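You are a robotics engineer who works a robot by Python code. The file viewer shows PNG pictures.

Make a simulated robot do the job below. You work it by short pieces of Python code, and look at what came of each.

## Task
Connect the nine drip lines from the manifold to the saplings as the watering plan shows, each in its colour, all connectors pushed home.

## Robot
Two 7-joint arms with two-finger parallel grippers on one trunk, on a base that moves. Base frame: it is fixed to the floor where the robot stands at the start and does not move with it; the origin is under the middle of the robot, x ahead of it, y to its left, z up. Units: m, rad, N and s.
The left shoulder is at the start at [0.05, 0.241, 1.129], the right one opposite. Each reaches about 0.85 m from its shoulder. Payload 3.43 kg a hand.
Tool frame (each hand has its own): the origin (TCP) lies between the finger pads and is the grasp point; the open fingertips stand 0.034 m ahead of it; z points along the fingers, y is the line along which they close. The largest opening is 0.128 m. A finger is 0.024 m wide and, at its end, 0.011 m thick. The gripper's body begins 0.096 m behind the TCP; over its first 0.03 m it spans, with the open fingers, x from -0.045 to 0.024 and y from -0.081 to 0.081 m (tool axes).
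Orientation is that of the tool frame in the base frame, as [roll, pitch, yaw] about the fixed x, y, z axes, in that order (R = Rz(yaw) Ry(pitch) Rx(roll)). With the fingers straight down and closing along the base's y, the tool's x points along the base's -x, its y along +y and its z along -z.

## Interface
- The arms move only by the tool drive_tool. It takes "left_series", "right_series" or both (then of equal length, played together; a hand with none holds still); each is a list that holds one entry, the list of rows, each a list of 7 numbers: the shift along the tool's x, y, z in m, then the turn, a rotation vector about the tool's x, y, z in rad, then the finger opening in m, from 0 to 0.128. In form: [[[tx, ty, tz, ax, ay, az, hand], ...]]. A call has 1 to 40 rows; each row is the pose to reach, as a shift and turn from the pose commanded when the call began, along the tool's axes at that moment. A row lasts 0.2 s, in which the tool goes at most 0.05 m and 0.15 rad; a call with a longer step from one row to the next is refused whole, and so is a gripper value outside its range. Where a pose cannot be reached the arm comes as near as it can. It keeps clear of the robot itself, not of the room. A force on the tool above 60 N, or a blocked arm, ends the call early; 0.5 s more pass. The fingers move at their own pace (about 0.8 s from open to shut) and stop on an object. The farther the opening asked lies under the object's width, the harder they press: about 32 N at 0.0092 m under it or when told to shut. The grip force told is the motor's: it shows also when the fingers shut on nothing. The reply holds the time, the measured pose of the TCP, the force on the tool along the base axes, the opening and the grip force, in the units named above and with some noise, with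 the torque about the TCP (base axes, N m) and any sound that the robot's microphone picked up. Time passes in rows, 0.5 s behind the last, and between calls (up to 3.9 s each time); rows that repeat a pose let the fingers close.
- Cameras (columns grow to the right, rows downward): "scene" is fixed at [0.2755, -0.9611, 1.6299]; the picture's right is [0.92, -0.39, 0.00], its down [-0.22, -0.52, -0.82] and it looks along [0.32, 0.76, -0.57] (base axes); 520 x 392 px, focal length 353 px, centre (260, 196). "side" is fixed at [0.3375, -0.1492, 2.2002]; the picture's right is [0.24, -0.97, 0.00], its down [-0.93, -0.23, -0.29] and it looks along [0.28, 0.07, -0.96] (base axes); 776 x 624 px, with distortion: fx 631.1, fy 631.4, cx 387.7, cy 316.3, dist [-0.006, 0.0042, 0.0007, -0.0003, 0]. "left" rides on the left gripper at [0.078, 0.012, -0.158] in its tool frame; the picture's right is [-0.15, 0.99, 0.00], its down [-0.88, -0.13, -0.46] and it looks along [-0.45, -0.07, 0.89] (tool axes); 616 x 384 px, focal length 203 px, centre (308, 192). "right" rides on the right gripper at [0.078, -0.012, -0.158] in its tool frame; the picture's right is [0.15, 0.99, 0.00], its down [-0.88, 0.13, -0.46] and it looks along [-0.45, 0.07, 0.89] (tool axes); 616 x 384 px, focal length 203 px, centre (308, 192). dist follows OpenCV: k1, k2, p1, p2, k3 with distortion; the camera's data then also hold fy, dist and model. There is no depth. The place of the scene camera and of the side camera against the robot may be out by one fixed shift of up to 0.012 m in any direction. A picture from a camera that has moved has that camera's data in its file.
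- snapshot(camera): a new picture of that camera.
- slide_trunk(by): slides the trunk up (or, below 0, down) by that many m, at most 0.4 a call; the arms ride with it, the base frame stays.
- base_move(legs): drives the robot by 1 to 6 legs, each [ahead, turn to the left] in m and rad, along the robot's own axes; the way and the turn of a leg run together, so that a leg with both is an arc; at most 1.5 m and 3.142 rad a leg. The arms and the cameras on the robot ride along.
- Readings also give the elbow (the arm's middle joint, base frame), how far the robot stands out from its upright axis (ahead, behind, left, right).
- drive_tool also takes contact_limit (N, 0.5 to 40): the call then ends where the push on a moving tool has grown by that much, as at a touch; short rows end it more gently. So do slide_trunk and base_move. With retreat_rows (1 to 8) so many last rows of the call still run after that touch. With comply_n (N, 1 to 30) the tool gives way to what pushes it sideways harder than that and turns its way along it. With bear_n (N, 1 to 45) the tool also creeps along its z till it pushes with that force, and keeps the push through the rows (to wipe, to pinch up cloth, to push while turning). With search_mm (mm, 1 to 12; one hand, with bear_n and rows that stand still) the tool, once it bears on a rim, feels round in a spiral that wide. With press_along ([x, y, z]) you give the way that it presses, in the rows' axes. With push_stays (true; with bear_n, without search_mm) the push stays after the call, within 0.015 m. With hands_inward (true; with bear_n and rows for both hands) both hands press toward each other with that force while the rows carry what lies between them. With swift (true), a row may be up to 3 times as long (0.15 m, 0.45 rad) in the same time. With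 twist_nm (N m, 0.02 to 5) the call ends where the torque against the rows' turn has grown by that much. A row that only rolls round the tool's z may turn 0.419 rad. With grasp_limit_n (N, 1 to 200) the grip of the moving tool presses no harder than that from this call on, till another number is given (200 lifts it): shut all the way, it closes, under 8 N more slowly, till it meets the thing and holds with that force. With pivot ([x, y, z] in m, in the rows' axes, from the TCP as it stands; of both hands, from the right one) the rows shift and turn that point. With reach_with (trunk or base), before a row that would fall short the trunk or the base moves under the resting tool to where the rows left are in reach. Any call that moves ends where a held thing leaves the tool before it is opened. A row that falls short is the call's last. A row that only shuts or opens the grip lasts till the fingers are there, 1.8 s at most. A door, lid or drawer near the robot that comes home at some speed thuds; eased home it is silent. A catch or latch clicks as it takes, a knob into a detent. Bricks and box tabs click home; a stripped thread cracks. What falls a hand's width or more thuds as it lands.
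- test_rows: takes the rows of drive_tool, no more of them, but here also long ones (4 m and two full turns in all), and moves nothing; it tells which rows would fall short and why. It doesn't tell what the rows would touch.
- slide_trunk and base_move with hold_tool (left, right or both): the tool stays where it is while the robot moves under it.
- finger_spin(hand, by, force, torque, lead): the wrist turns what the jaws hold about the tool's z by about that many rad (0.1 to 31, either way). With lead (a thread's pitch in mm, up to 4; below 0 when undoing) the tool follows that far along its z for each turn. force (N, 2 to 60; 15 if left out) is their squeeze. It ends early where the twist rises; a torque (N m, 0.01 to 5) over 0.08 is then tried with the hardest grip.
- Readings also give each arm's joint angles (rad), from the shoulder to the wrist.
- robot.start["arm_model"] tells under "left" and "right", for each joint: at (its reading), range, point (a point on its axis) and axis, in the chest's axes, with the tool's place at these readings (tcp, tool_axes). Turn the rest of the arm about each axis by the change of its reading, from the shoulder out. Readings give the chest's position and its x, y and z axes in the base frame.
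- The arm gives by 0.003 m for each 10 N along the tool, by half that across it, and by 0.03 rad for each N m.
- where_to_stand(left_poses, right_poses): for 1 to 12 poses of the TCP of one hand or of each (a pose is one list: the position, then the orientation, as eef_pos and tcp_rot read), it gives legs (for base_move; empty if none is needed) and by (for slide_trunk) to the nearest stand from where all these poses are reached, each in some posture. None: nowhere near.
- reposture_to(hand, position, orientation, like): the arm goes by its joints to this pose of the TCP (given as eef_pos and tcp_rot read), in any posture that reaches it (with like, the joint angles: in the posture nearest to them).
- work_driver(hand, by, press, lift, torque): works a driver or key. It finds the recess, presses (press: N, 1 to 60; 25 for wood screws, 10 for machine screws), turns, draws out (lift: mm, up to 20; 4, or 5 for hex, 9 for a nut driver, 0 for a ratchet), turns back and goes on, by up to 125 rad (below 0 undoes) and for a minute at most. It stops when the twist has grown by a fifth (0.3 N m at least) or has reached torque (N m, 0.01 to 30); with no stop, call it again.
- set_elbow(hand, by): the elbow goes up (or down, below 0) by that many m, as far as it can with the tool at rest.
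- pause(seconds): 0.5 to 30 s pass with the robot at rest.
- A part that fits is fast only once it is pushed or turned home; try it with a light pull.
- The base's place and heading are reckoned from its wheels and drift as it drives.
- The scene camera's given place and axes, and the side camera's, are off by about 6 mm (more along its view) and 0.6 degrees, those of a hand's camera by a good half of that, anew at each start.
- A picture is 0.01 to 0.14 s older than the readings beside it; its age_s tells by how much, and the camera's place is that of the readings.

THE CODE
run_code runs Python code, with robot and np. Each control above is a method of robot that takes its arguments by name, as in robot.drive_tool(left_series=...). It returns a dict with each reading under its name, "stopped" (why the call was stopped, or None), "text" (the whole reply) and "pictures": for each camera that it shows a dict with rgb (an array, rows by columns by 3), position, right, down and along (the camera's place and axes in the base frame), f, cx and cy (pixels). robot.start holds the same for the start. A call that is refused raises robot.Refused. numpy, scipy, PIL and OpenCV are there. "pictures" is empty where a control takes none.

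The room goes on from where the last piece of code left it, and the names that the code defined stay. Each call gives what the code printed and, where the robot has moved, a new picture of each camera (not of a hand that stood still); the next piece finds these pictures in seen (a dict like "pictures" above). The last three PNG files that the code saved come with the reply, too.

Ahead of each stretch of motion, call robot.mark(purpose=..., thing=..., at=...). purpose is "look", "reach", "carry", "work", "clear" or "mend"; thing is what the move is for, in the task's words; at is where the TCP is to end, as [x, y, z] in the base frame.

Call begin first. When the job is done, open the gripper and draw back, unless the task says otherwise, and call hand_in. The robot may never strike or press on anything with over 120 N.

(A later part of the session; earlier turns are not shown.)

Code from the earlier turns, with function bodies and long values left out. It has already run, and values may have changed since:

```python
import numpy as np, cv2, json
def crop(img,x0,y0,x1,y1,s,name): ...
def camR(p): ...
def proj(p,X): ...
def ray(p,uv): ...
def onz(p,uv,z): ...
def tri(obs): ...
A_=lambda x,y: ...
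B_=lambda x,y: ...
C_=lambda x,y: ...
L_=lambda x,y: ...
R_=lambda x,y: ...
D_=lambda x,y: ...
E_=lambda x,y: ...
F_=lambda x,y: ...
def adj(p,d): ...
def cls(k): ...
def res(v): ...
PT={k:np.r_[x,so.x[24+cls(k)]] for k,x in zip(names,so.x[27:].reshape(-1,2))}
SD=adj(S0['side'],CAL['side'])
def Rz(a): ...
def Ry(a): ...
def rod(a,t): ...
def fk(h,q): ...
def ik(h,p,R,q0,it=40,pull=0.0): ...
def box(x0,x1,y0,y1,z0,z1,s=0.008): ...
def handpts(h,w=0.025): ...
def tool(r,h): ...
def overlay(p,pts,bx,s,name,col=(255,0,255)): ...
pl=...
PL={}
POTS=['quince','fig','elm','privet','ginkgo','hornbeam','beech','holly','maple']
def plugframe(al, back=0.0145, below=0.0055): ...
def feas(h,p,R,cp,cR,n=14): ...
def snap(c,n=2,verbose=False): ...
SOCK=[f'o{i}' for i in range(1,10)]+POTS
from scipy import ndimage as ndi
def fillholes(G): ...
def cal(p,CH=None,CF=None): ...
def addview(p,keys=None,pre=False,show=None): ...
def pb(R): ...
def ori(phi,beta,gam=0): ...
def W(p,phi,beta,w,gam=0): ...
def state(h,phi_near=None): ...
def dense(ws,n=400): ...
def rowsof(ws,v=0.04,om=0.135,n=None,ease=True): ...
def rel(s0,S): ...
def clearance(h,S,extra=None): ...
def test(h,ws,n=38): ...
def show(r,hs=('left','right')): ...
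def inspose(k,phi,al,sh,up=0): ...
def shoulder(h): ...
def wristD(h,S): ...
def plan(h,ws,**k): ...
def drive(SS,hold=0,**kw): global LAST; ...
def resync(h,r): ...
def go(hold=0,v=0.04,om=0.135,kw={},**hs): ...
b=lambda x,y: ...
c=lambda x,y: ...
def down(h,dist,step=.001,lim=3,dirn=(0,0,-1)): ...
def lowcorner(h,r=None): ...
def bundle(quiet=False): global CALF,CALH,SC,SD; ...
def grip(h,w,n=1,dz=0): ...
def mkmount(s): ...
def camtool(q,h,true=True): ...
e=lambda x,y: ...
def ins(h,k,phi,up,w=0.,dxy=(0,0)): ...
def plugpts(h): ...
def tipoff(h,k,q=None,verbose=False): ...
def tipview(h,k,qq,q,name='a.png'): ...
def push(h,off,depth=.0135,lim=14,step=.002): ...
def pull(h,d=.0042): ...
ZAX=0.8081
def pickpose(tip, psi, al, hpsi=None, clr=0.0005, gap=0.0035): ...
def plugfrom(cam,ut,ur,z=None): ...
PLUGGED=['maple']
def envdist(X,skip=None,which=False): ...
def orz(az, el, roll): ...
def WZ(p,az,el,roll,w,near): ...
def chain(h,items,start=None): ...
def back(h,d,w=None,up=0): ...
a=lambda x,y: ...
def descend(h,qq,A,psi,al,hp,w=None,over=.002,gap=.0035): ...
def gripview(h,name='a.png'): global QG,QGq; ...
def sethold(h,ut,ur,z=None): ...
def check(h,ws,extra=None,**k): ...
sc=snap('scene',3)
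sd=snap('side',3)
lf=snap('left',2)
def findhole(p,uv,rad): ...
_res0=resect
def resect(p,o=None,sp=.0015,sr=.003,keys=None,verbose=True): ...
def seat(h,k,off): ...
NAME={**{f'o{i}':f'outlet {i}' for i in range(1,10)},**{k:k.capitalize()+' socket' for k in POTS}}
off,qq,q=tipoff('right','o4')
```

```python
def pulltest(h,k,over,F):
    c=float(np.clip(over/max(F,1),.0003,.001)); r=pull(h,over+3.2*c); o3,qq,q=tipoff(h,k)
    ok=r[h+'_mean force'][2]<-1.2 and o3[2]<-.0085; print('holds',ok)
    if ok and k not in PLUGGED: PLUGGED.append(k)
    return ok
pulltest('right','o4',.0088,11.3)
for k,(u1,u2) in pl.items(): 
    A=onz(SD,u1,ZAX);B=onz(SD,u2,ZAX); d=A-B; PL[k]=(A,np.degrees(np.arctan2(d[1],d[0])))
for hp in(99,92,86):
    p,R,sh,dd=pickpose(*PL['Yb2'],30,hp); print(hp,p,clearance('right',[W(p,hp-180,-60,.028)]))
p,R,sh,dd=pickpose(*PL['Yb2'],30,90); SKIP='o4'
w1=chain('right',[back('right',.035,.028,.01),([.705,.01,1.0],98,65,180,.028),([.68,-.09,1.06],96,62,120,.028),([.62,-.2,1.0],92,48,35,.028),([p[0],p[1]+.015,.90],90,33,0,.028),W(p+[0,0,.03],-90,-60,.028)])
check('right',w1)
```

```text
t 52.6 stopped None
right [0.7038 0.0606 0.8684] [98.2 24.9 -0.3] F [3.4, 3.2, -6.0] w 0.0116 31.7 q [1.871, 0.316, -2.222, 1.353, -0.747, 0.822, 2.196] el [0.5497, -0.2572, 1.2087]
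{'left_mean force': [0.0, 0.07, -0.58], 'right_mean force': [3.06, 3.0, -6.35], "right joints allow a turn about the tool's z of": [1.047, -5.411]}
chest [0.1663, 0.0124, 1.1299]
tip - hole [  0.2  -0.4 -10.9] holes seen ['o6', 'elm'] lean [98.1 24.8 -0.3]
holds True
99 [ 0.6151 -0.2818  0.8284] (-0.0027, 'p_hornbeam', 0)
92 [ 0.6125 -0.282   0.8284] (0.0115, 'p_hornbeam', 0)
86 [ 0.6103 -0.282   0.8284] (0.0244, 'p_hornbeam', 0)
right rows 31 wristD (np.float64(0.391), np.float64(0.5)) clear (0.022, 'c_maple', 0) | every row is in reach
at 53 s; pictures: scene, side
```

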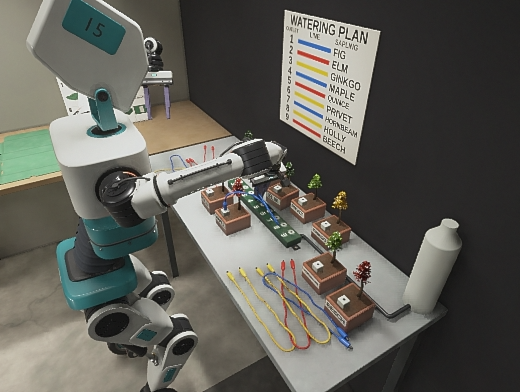

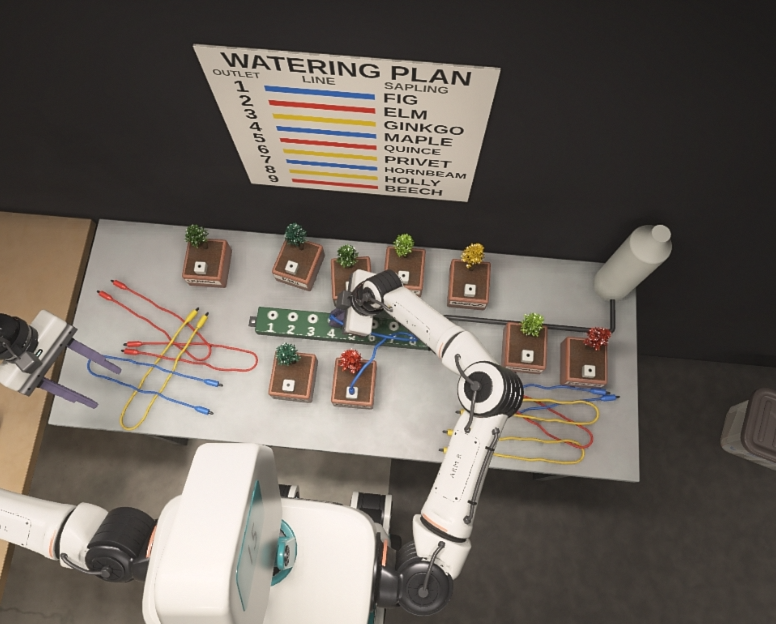

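```python
def release(h,k,w=.028):
    robot.mark(purpose='clear',thing='connector in '+NAME[k],at=back(h,.035)[:3].tolist())
    s=state(h); s[6]=w; r=drive({h:np.array([s])}); print('released',r[h+'_gripper_width'],r[h+'_contact_force'],r.get('heard'))
def hoverview(h,name='a.png'):
    global q,qq
    q=snap(h); qq,_,o=resect(q,verbose=False); print('holes',list(o)); crop(q['rgb'],250,125,400,245,9,name)
release('right','o4')
robot.mark(purpose='reach',thing='yellow drip line on top of the right heap',at=p.tolist())
r=go(right=w1); SKIP=None
hoverview('right'); crop(seen['scene']['rgb'] if False else snap('side')['rgb'],300,260,520,440,6,'b.png')
```

```text
released 0.0275 [-0.2, -0.8, -0.8] None
t 60.6 stopped None
right [ 0.6125 -0.28    0.8608] [-90.  -59.9  -0.1] F [-0.3, 0.9, -0.4] w 0.0275 0.1 q [1.468, 1.454, -1.948, 1.494, -0.387, 1.194, -1.918] el [0.3483, -0.5125, 1.1147]
{"right joints allow a turn about the tool's z of": [4.887, -1.047]}
chest [0.1659, 0.0121, 1.13]
holes ['o5', 'o6', 'o8', 'o9', 'elm', 'privet', 'ginkgo']
at 61 s; pictures: scene, right, side, a.png, b.png
```

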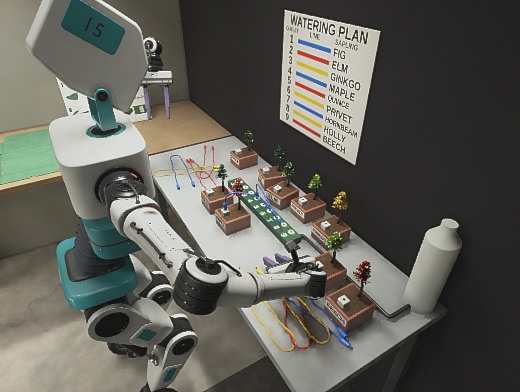

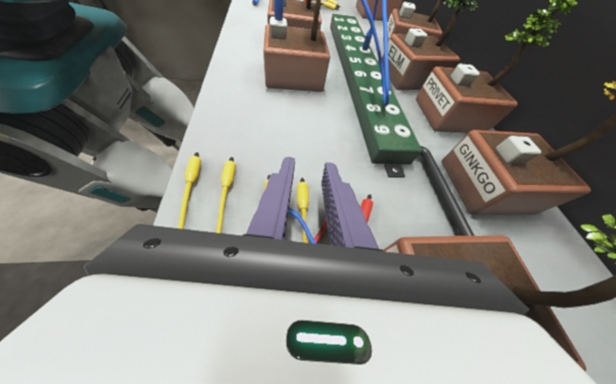

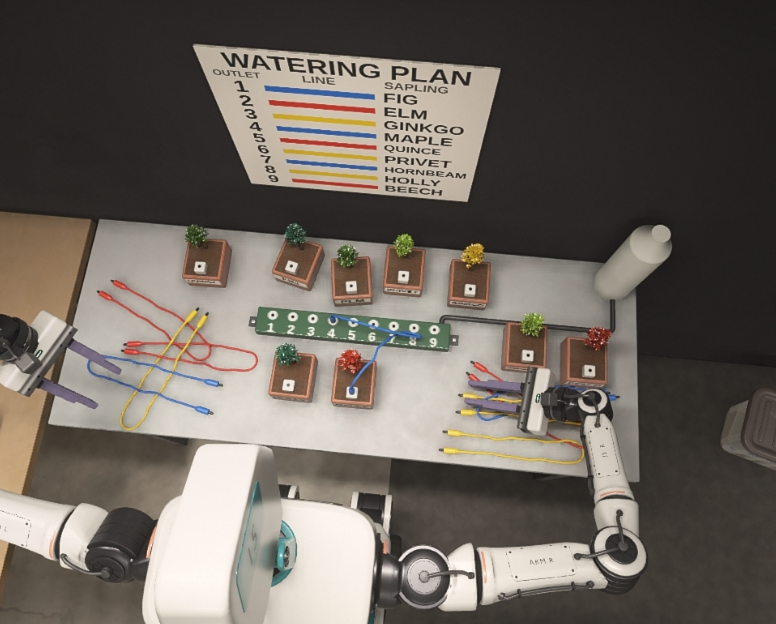

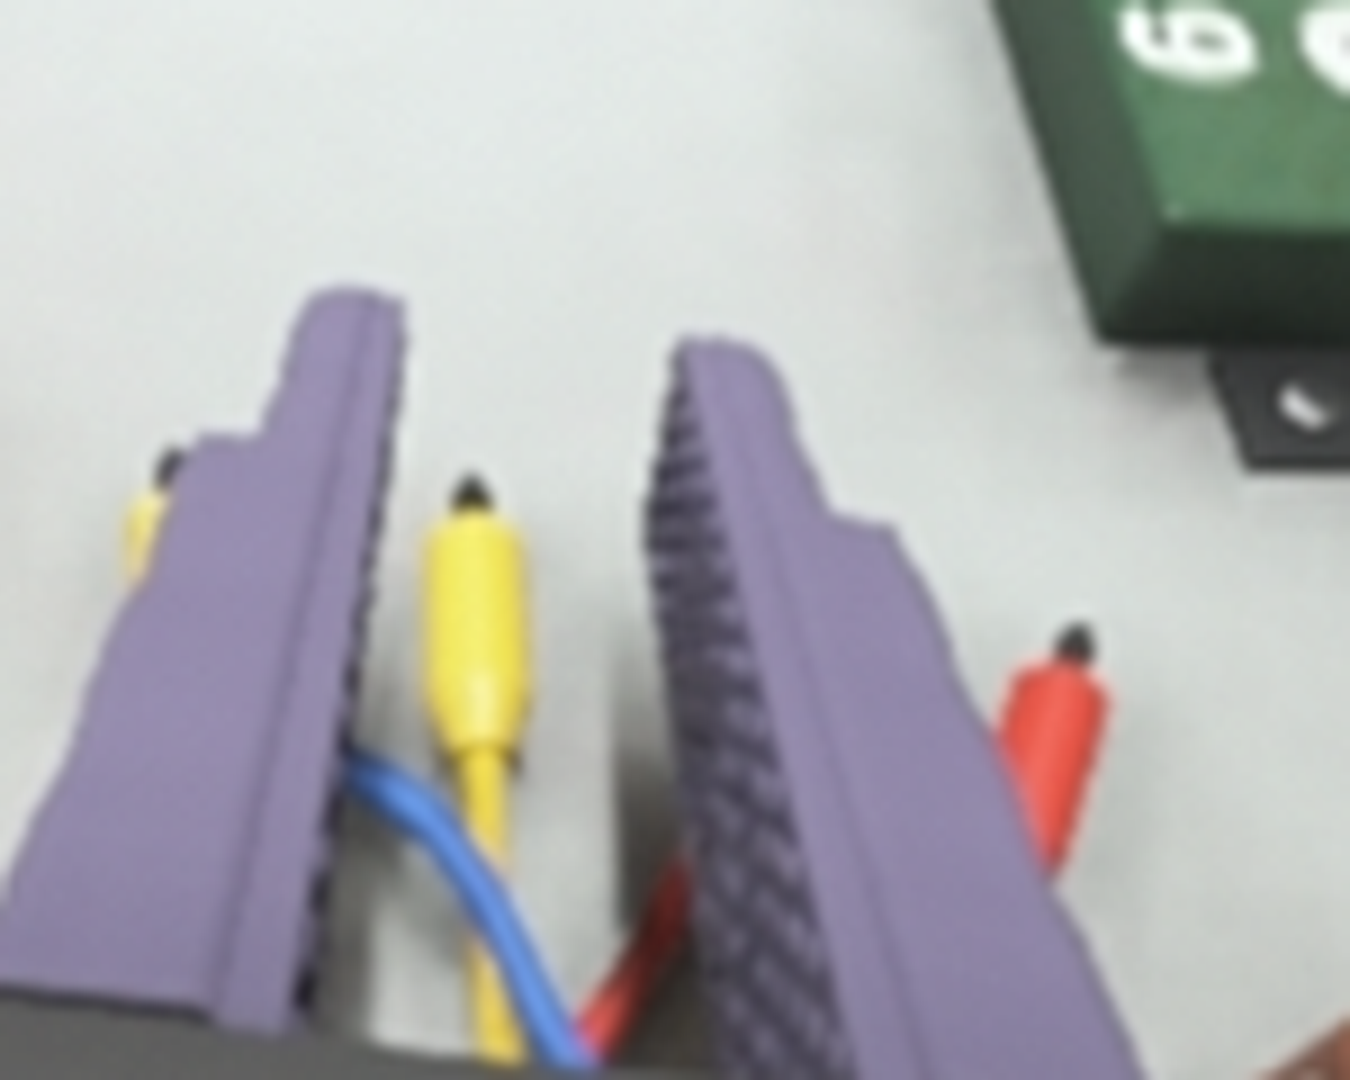

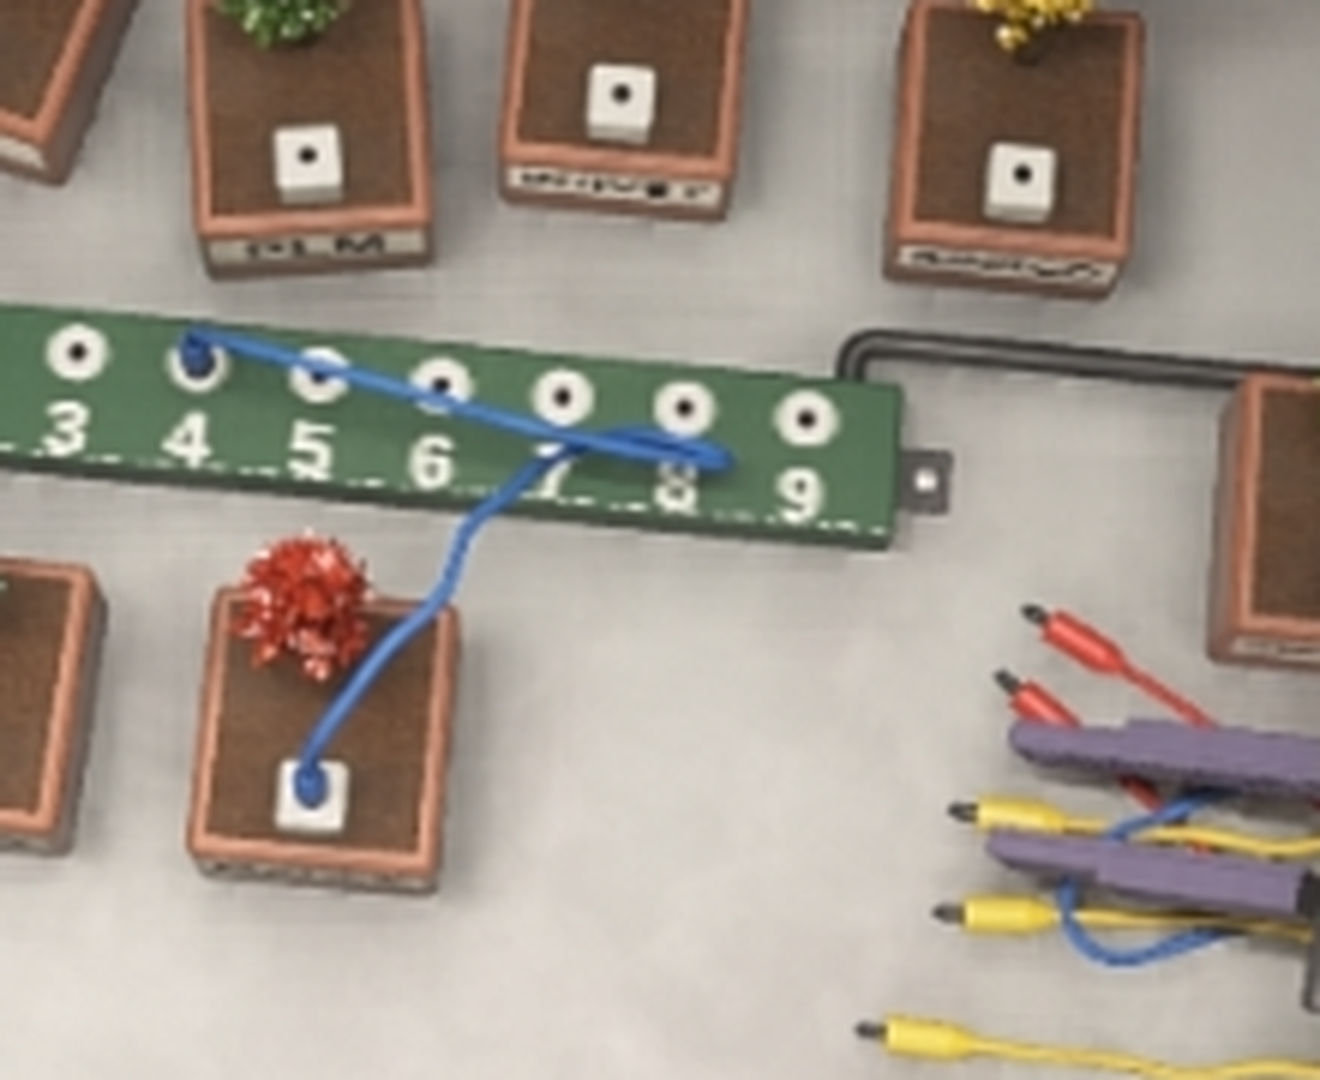

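```python
A,psi=plugfrom(qq,a(471,478),a(482,752))
if descend('right',qq,A,psi,30,92,w=.026):
    r=grip('right',0.); gripview('right')
```

```text
plug [ 0.6086 -0.2345  0.8076] 96.7 len 0.0412
target [ 0.6126 -0.2832  0.8284] shift [ -0.7  -2.5 -31.4] clear (0.0117, 'p_hornbeam', 0)
t 63.4 stopped stopped in row 10 (right hand): the force on the tool changed by as much as was asked; the commanded pose now lies on the row's line, as far along as the tool got
right [ 0.6122 -0.2852  0.8288] [-87.9 -59.9  -0. ] F [-0.5, -0.5, 0.7] w 0.0254 0.0 q [1.382, 1.381, -1.962, 1.395, -0.337, 1.215, -2.04] el [0.3679, -0.5045, 1.1045]
{"right joints allow a turn about the tool's z of": [5.061, -0.873], 'stopped in row 10 (right hand)': "the force on the tool changed by as much as was asked; the commanded pose now lies on the row's line, as far along as the tool got"}
chest [0.1659, 0.0122, 1.13]
t 64.2 stopped None
right [ 0.6112 -0.2845  0.8266] [-87.9 -59.9  -0. ] F [0.7, -0.3, 2.5] w 0.0118 32.0 q [1.382, 1.382, -1.96, 1.395, -0.337, 1.216, -2.039] el [0.3669, -0.508, 1.1079]
{'left_mean force': [0.07, 0.31, -0.18], 'right_mean force': [-0.06, -0.27, 1.35], "right joints allow a turn about the tool's z of": [5.061, -0.873]}
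chest [0.1659, 0.0122, 1.13]
C1 [ 0.6118 -0.262   0.8005] [-87.7 -59.9   0. ] ['o5', 'o6', 'o8', 'o9', 'privet', 'ginkgo', 'hornbeam']
at 64 s; pictures: scene, right, side, a.png
```

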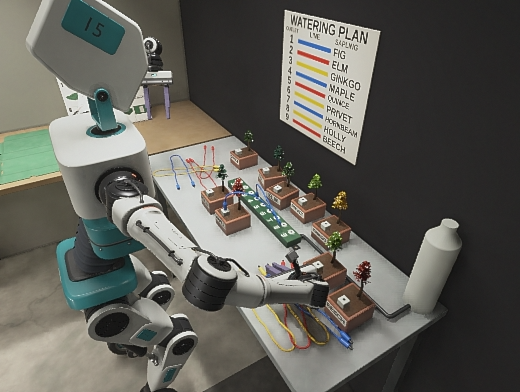

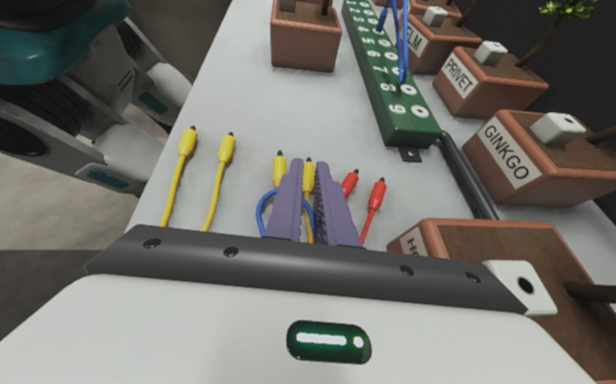

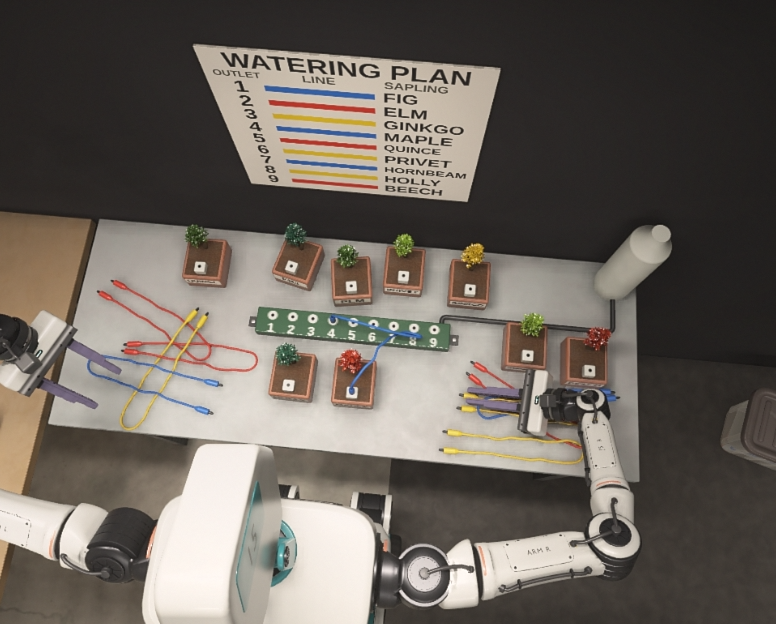

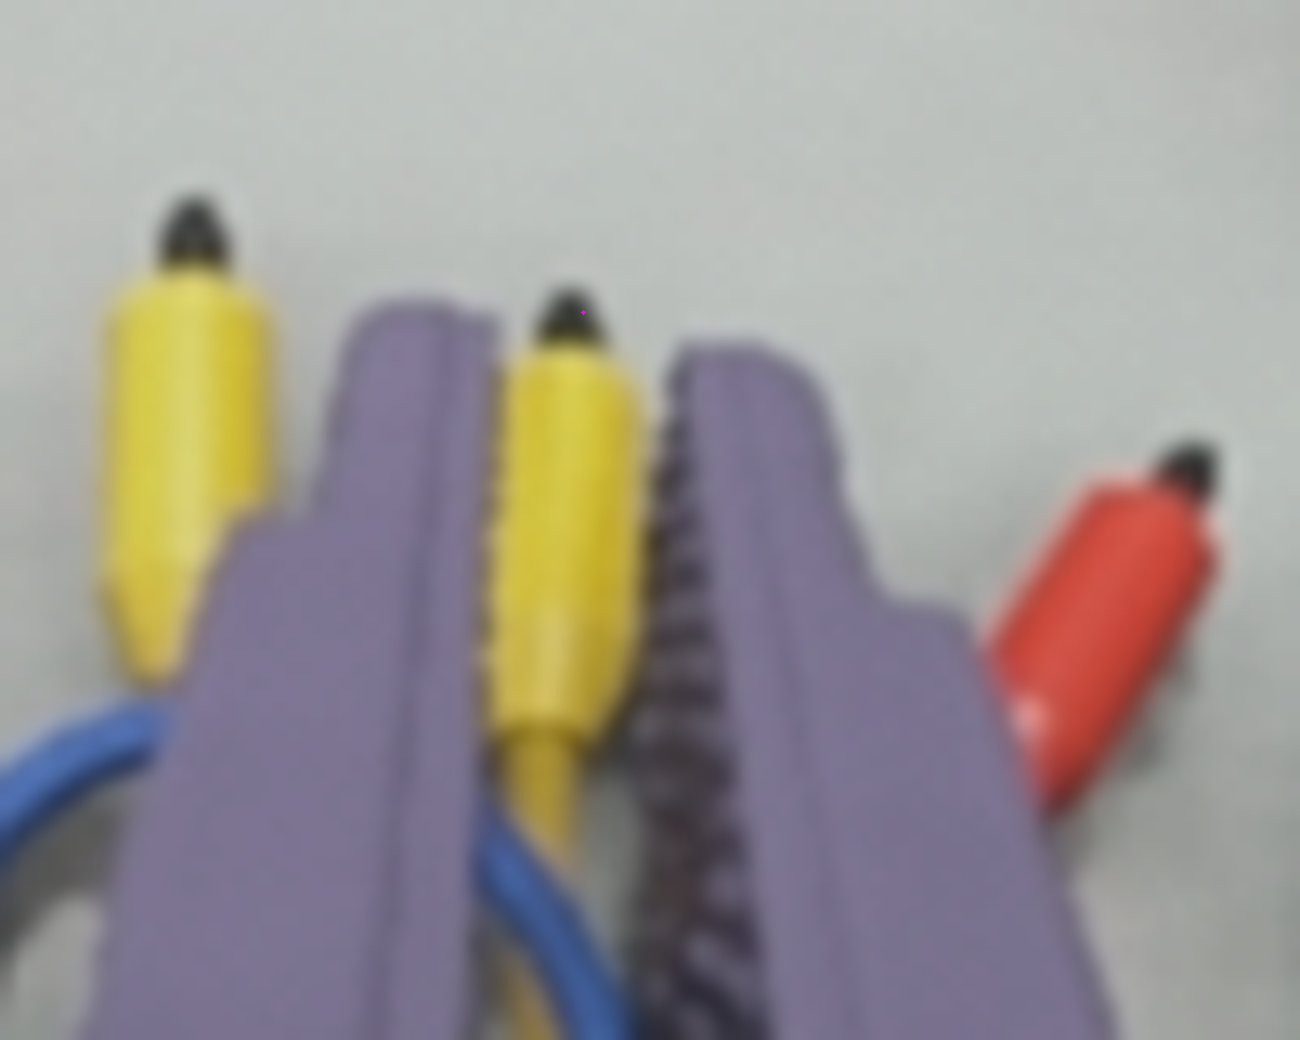

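```python
sethold('right',(571,293),(545,738))
s=state('right')
w2=[W(s[:3]+[0,.012,.012],-88,-60,0),W([.612,-.20,.85],-88,-57,0),W([.622,-.15,.875],-88,-48,0)]
if check('right',w2,extra=plugpts('right')):
    robot.mark(purpose='carry',thing='yellow drip line to outlet 6',at=ins('right','o6',-82,-.01)[:3].tolist())
    r=go(right=w2,v=.025)
crop(seen['scene']['rgb'] if False else snap('scene')['rgb'],205,210,375,365,7,'a.png')
```

```text
tip [ 0.0078 -0.0011  0.0541] planned [0.0069 0.     0.0525] len 0.0443 dir [ 0.4723 -0.0214  0.8812] al 30.1 gap 0.0053
right rows 6 wristD (np.float64(0.404), np.float64(0.483)) clear (0.0103, 'p_hornbeam', 1) | every row is in reach
t 66.3 stopped None
right [ 0.6207 -0.149   0.8731] [-87.5 -48.5   0.4] F [0.9, -0.9, -0.5] w 0.0118 31.7 q [1.607, 1.285, -1.943, 1.827, -0.763, 0.86, -1.381] el [0.4, -0.4928, 1.1288]
{"right joints allow a turn about the tool's z of": [4.538, -1.745]}
chest [0.1658, 0.0118, 1.1315]
at 67 s; pictures: scene, right, side, a.png
```

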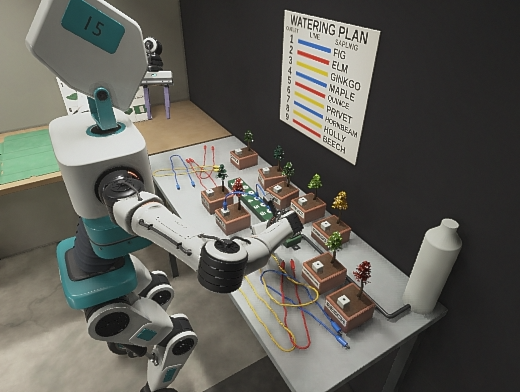

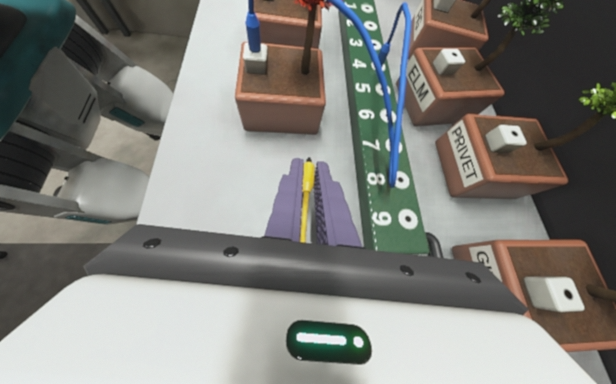

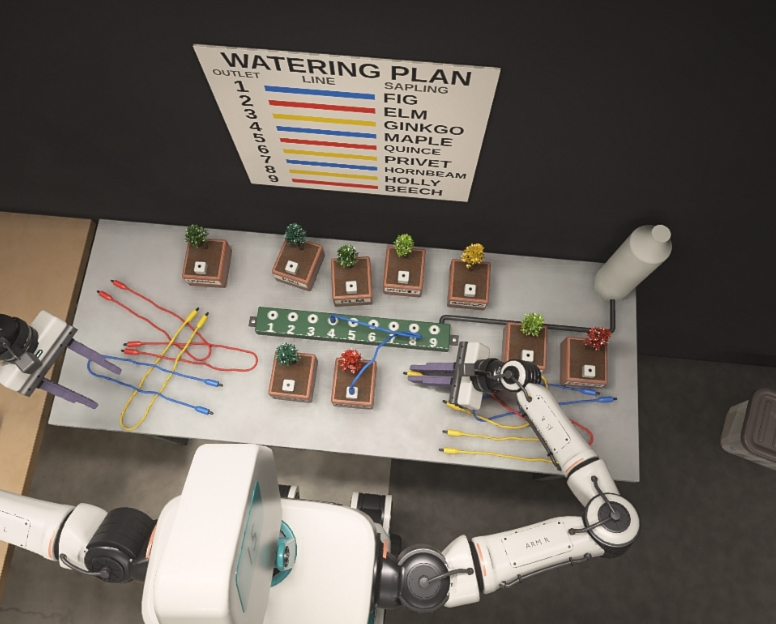

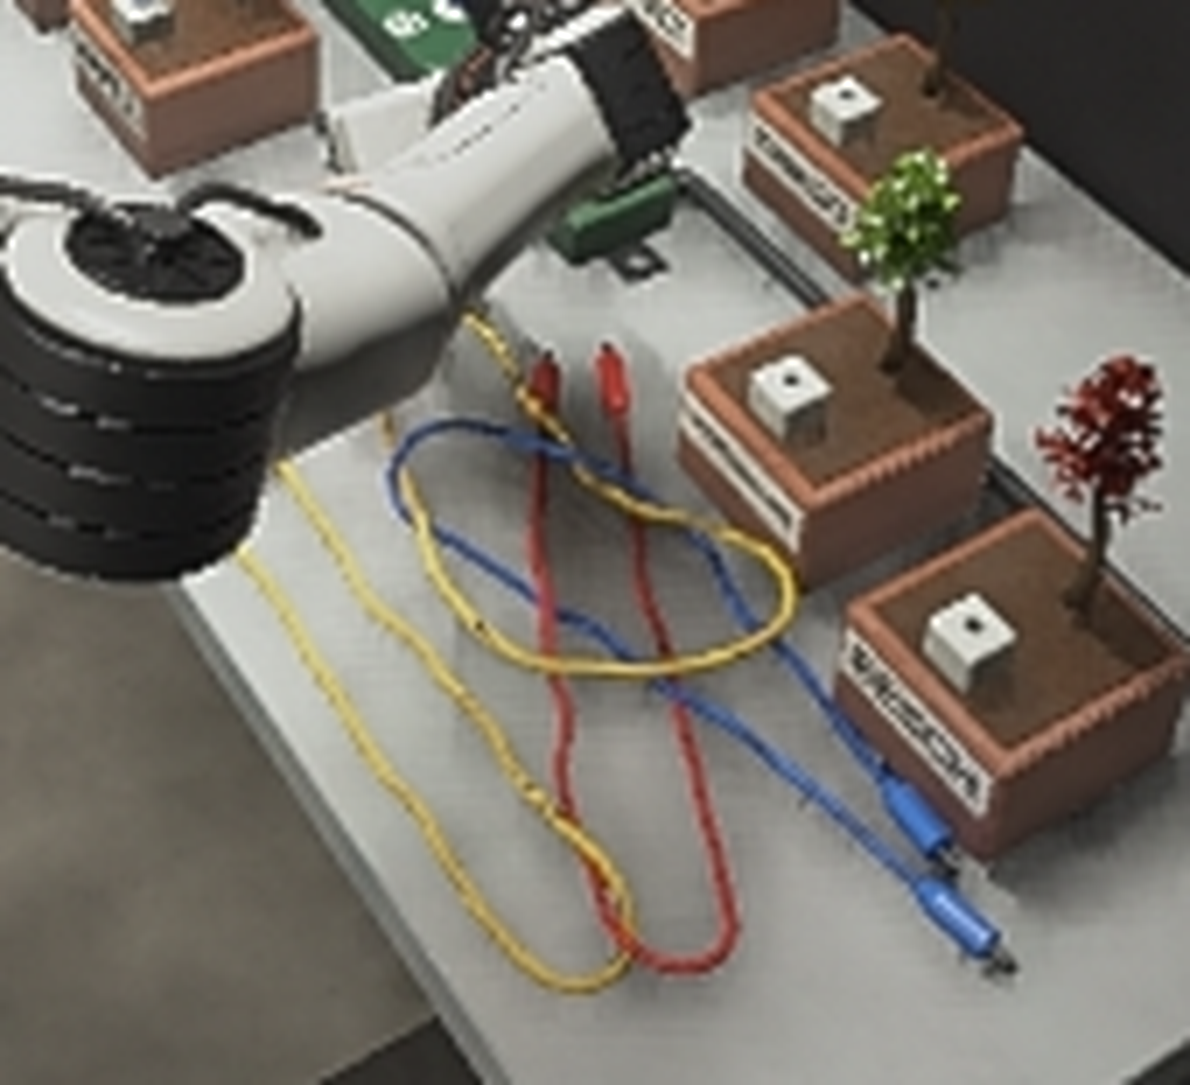

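```python
phi=-80
w2=[W([.655,-.10,.955],-86,-25,0),W([.705,-.02,1.01],-82,10,0),ins('right','o6',phi,.075,dxy=(.014,0)),ins('right','o6',phi,.035,dxy=(.008,0)),ins('right','o6',phi,.005)]
check('right',w2+[ins('right','o6',phi,-.018)],extra=plugpts('right'))
if check('right',w2,extra=plugpts('right')):
    r=go(right=w2,v=.03)
    off,qq,q=tipoff('right','o6'); tipview('right','o6',qq,q)
```

```text
right rows 15 wristD (np.float64(0.398), np.float64(0.569)) clear (0.0244, 'p_elm', 14) | every row is in reach
right rows 15 wristD (np.float64(0.398), np.float64(0.571)) clear (0.0261, 'c_maple', 14) | every row is in reach
t 71.0 stopped None
right [0.713  0.007  0.8828] [-79.8  29.9  -0.1] F [-0.1, -0.3, -0.4] w 0.0117 32.2 q [1.784, -0.136, -2.173, 0.953, -1.321, 1.628, -0.637] el [0.5385, -0.116, 1.1827]
{"right joints allow a turn about the tool's z of": [3.665, -2.269]}
chest [0.1659, 0.0124, 1.1295]
tip - hole [ 0.6 -0.2  2. ] holes seen ['elm', 'privet'] lean [-79.8  29.8  -0.2]
at 71 s; pictures: scene, right, side, a.png
```

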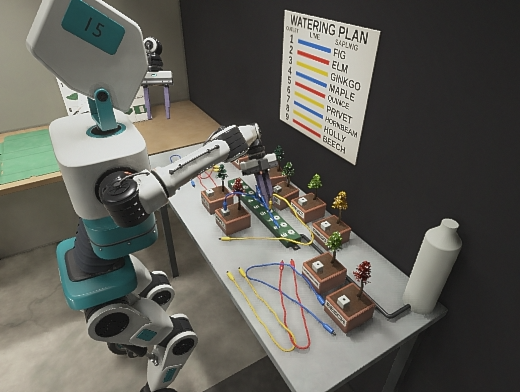

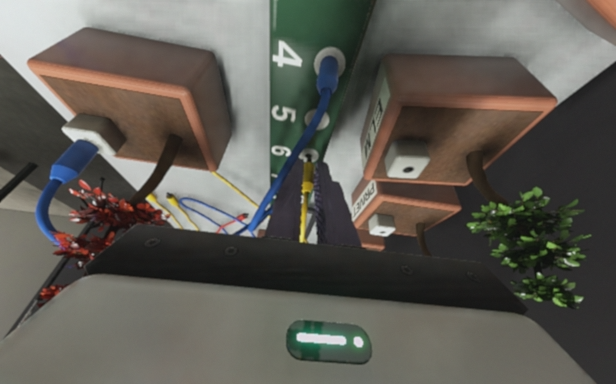

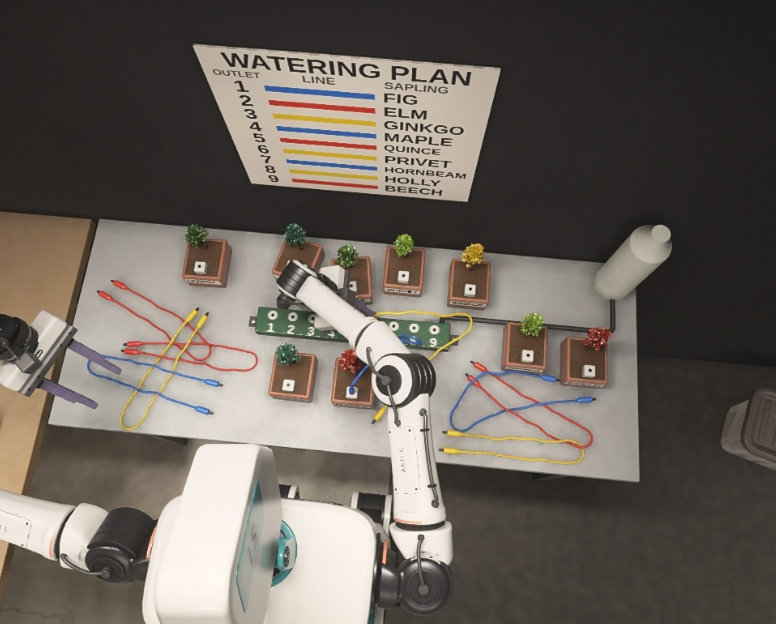

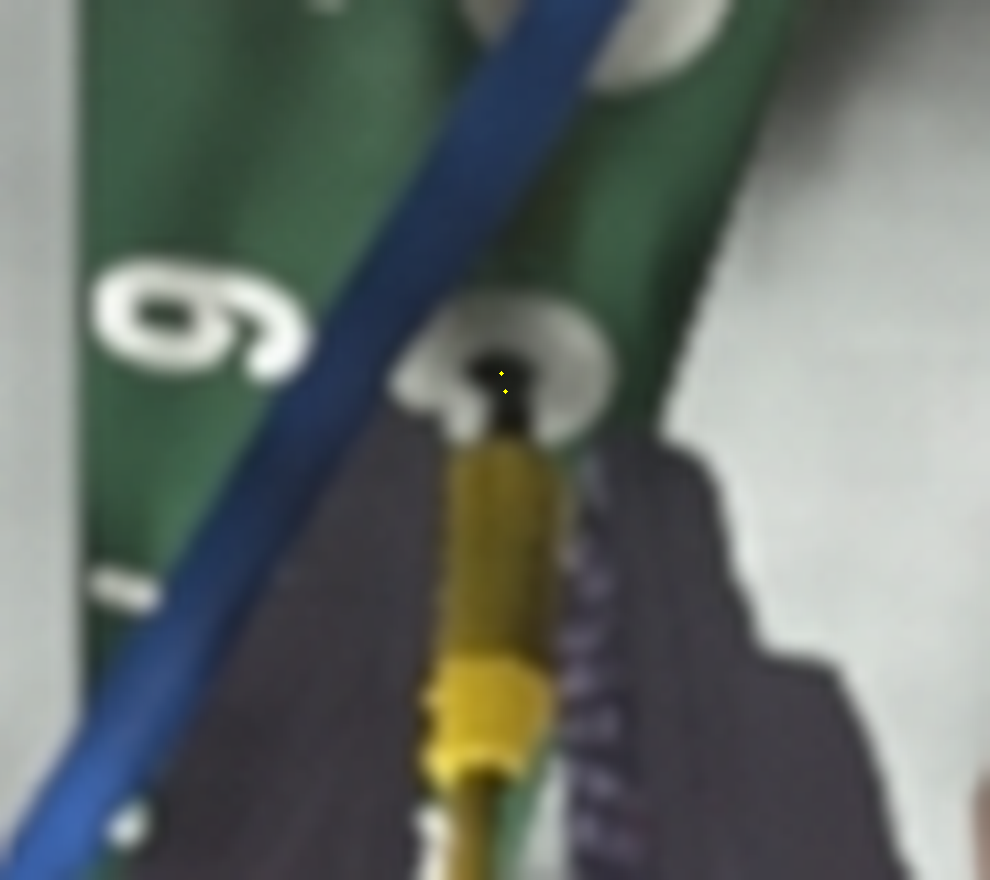

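```python
def seat(h,k,off,depth=.019):
    robot.mark(purpose='work',thing='connector into '+NAME[k],at=(state(h)[:3]-off-[0,0,.01]).tolist())
    r=push(h,off,depth=depth,lim=16); heard=r.get('heard'); o2,qq,q=tipoff(h,k); tipview(h,k,qq,q)
    if o2[2]>-.0088 or (heard is None and o2[2]>-.0098): print('NOT HOME'); return False
    F=max(r[h+'_contact_force'][2],0); over=0 if r['stopped'] else depth+o2[2]
    c=float(np.clip(.8*over/max(F,1),.0004,.00065)) if F>3 else .0005
    r=pull(h,(F+3.2)*c); o3,qq,q=tipoff(h,k)
    ok=r[h+'_mean force'][2]<-1.2 and o3[2]<-.0088; print('heard',heard,'holds',ok)
    if ok: PLUGGED.append(k)
    return ok
_show=show
def show(r,hs=('left','right')):
    for h in hs:
        p,R=tool(r,h); print('t',r.get('time_s'),h,p,np.round(pb(R),1),'F',r.get(h+'_mean force',r[h+'_contact_force']),'w',r[h+'_gripper_width'],'q',np.round(r[h+'_joint angles'],2).tolist())
    ks=set(robot.start.keys())
    ex={k:v for k,v in r.items() if k not in ks and 'allow' not in k and 'mean' not in k and not k.startswith('stopped in')}
    if r['stopped']: print('  STOP',r['stopped'][:90])
    if ex: print('  ',ex)
seat('right','o6',off)
sd=snap('side',3); crop(sd['rgb'],350,295,490,435,8,'b.png')
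```

```text
t 74.1 right [0.7098 0.0084 0.8692] [-80.1  30.5   0.3] F [-2.2, 1.5, 10.5] w 0.0117 q [1.75, -0.15, -2.19, 0.93, -1.34, 1.62, -0.62]
   {'heard': 'snap'}
tip - hole [ -1.    0.5 -11.3] holes seen ['elm', 'privet'] lean [-80.   30.6   0. ]
t 75.0 right [0.71   0.0081 0.8694] [-80.   30.1  -0.1] F [-0.5, -1.71, -4.44] w 0.0117 q [1.76, -0.15, -2.18, 0.94, -1.33, 1.62, -0.62]
tip - hole [ -1.3   0.8 -11. ] holes seen ['elm', 'privet'] lean [-79.9  30.2  -0.1]
heard snap holds True
at 75 s; pictures: scene, right, side, a.png, b.png
```

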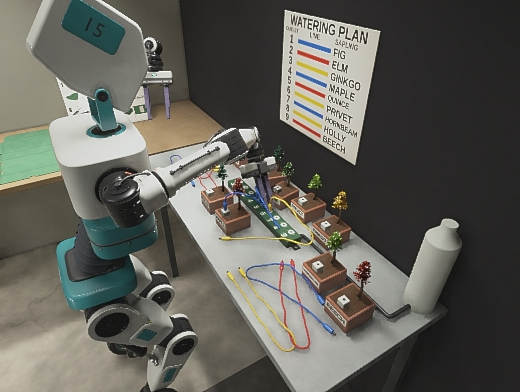

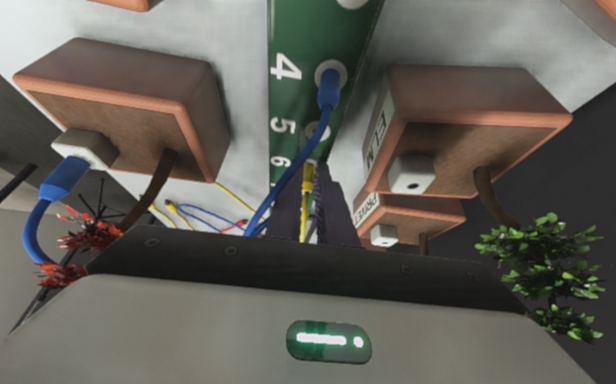

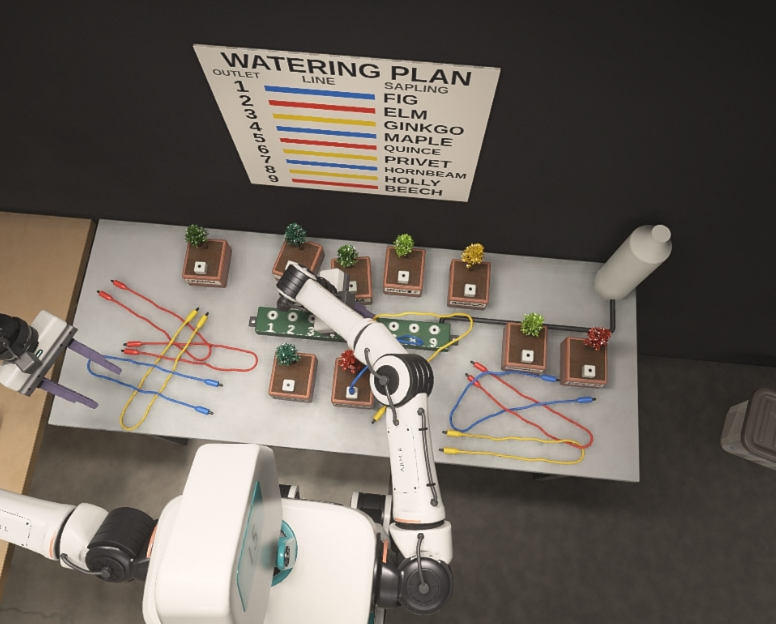

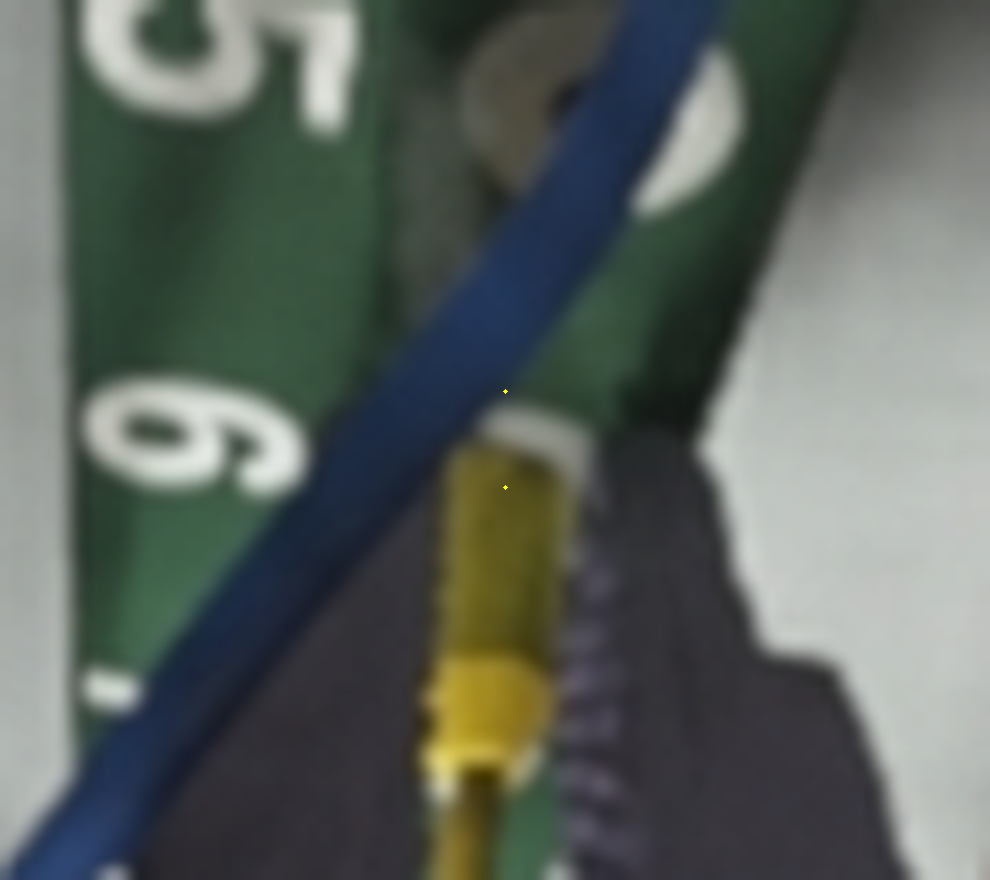

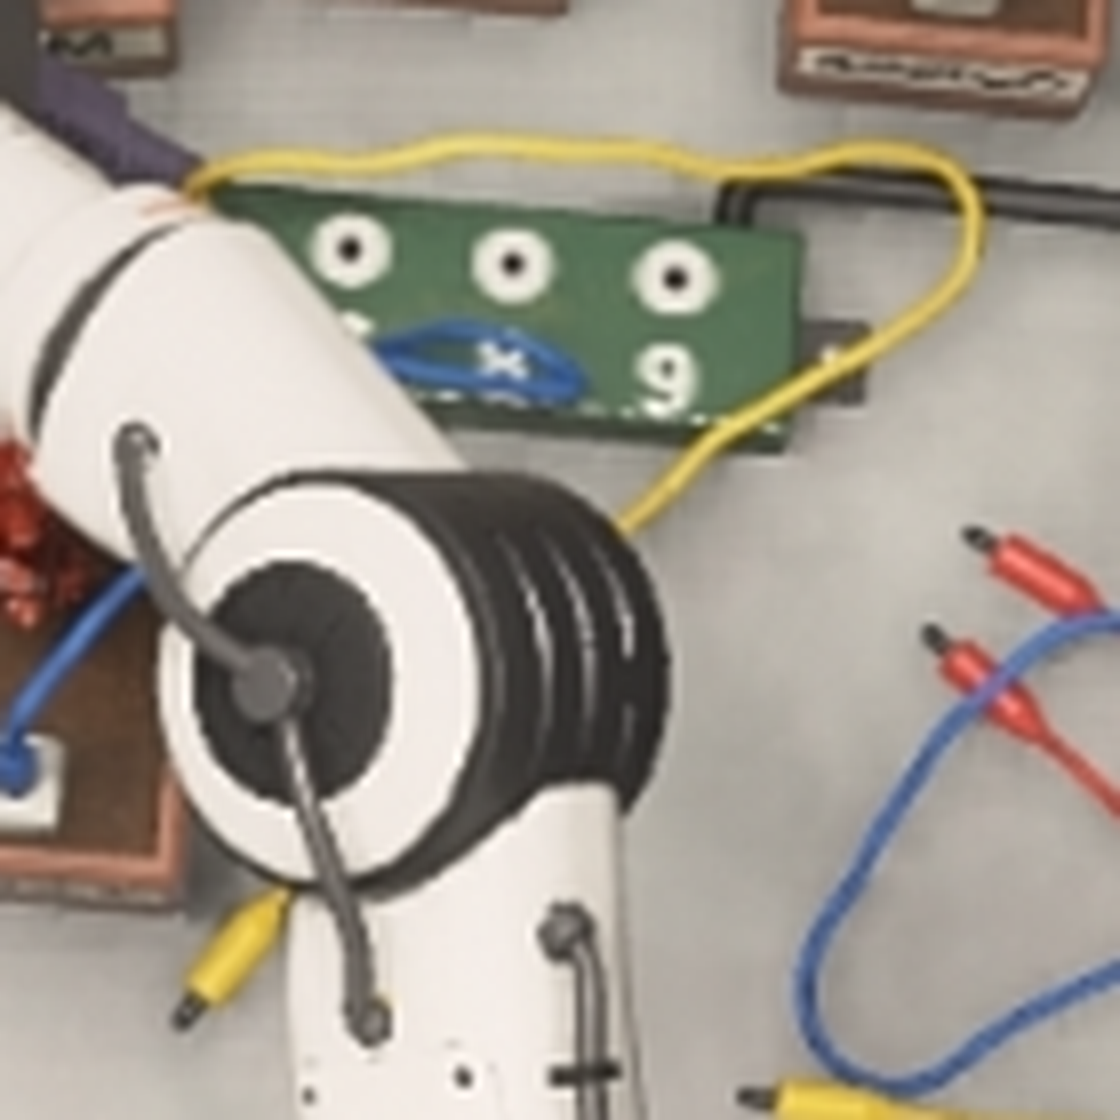

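```python
A,psi=plugfrom(SD,(350+178/8,295+1028/8),(350+285/8,295+890/8))
_env1=envdist
def envdist(X,skip=None,which=False):
    d,k=_env1(X,which=True)
    u=np.array([np.sin(.148),-np.cos(.148)]); v=np.array([np.cos(.148),np.sin(.148)]); m=PT['o5'][:2]-v*.012
    q_=np.c_[abs((X[:,:2]-m)@u)-.22,abs((X[:,:2]-m)@v)-.029,X[:,2]-.8304]
    e=(np.linalg.norm(np.maximum(q_,0),axis=1)+np.minimum(q_.max(1),0)).min()
    if e<d and not (SKIP or '').startswith('o'): d,k=e,'manifold'
    return (d,k) if which else d
for al in(30,38):
  for hp in(psi,psi-12,psi-22):
    p,R,sh,dd=pickpose(A,psi,al,hp); w=W(p,hp-180,al-90,.028); print(al,round(hp),p,clearance('right',[w]),wristD('right',[w]))
```

```text
plug [ 0.5012 -0.064   0.8076] 156.1 len 0.0477
30 156 [ 0.546  -0.0839  0.8284] (-0.0039, 'p_maple', 0) (np.float64(0.519), np.float64(0.519))
30 144 [ 0.5437 -0.0878  0.8284] (-0.0049, 'p_maple', 0) (np.float64(0.494), np.float64(0.494))
30 134 [ 0.5413 -0.0906  0.8284] (-0.0055, 'p_maple', 0) (np.float64(0.47), np.float64(0.47))
38 156 [ 0.5448 -0.0834  0.8314] (-0.0038, 'p_maple', 0) (np.float64(0.493), np.float64(0.493))
38 144 [ 0.5427 -0.087   0.8314] (-0.0045, 'p_maple', 0) (np.float64(0.469), np.float64(0.469))
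38 134 [ 0.5404 -0.0897  0.8314] (-0.0055, 'p_maple', 0) (np.float64(0.446), np.float64(0.446))
at 75 s; pictures: none, as the robot has not moved
```

```python
AL=33
p,R,sh,dd=pickpose(A,psi,AL,154); p=p+[-.002,-.004,0]; SKIP='o6'
w1=chain('right',[back('right',.035,.026,.01),W([.705,.0,1.01],-75,15,.026),W([.63,-.10,1.0],-45,-22,.024),W([p[0]+.005,p[1]-.012,.92],-27,-48,.022),W(p+[-.002,-.004,.045],-26,AL-90,.022)])
if check('right',w1):
    release('right','o6',.026)
    robot.mark(purpose='reach',thing='other end of the yellow line in outlet 6',at=p.tolist())
    r=go(right=w1); SKIP=None
    hoverview('right')
```

```text
right rows 18 wristD (np.float64(0.449), np.float64(0.568)) clear (0.0059, 'p_maple', 17) | every row is in reach
released 0.0264 [0.9, -0.2, 1.0] None
t 80.4 right [ 0.5408 -0.0925  0.8754] [-25.9 -57.1   0.1] F [-0.6, 0.5, 1.0] w 0.0225 q [1.46, 0.75, -1.81, 1.43, -0.66, 1.61, -1.98]
holes ['o1', 'o2', 'o3', 'holly']
at 80 s; pictures: scene, right, side, a.png
```

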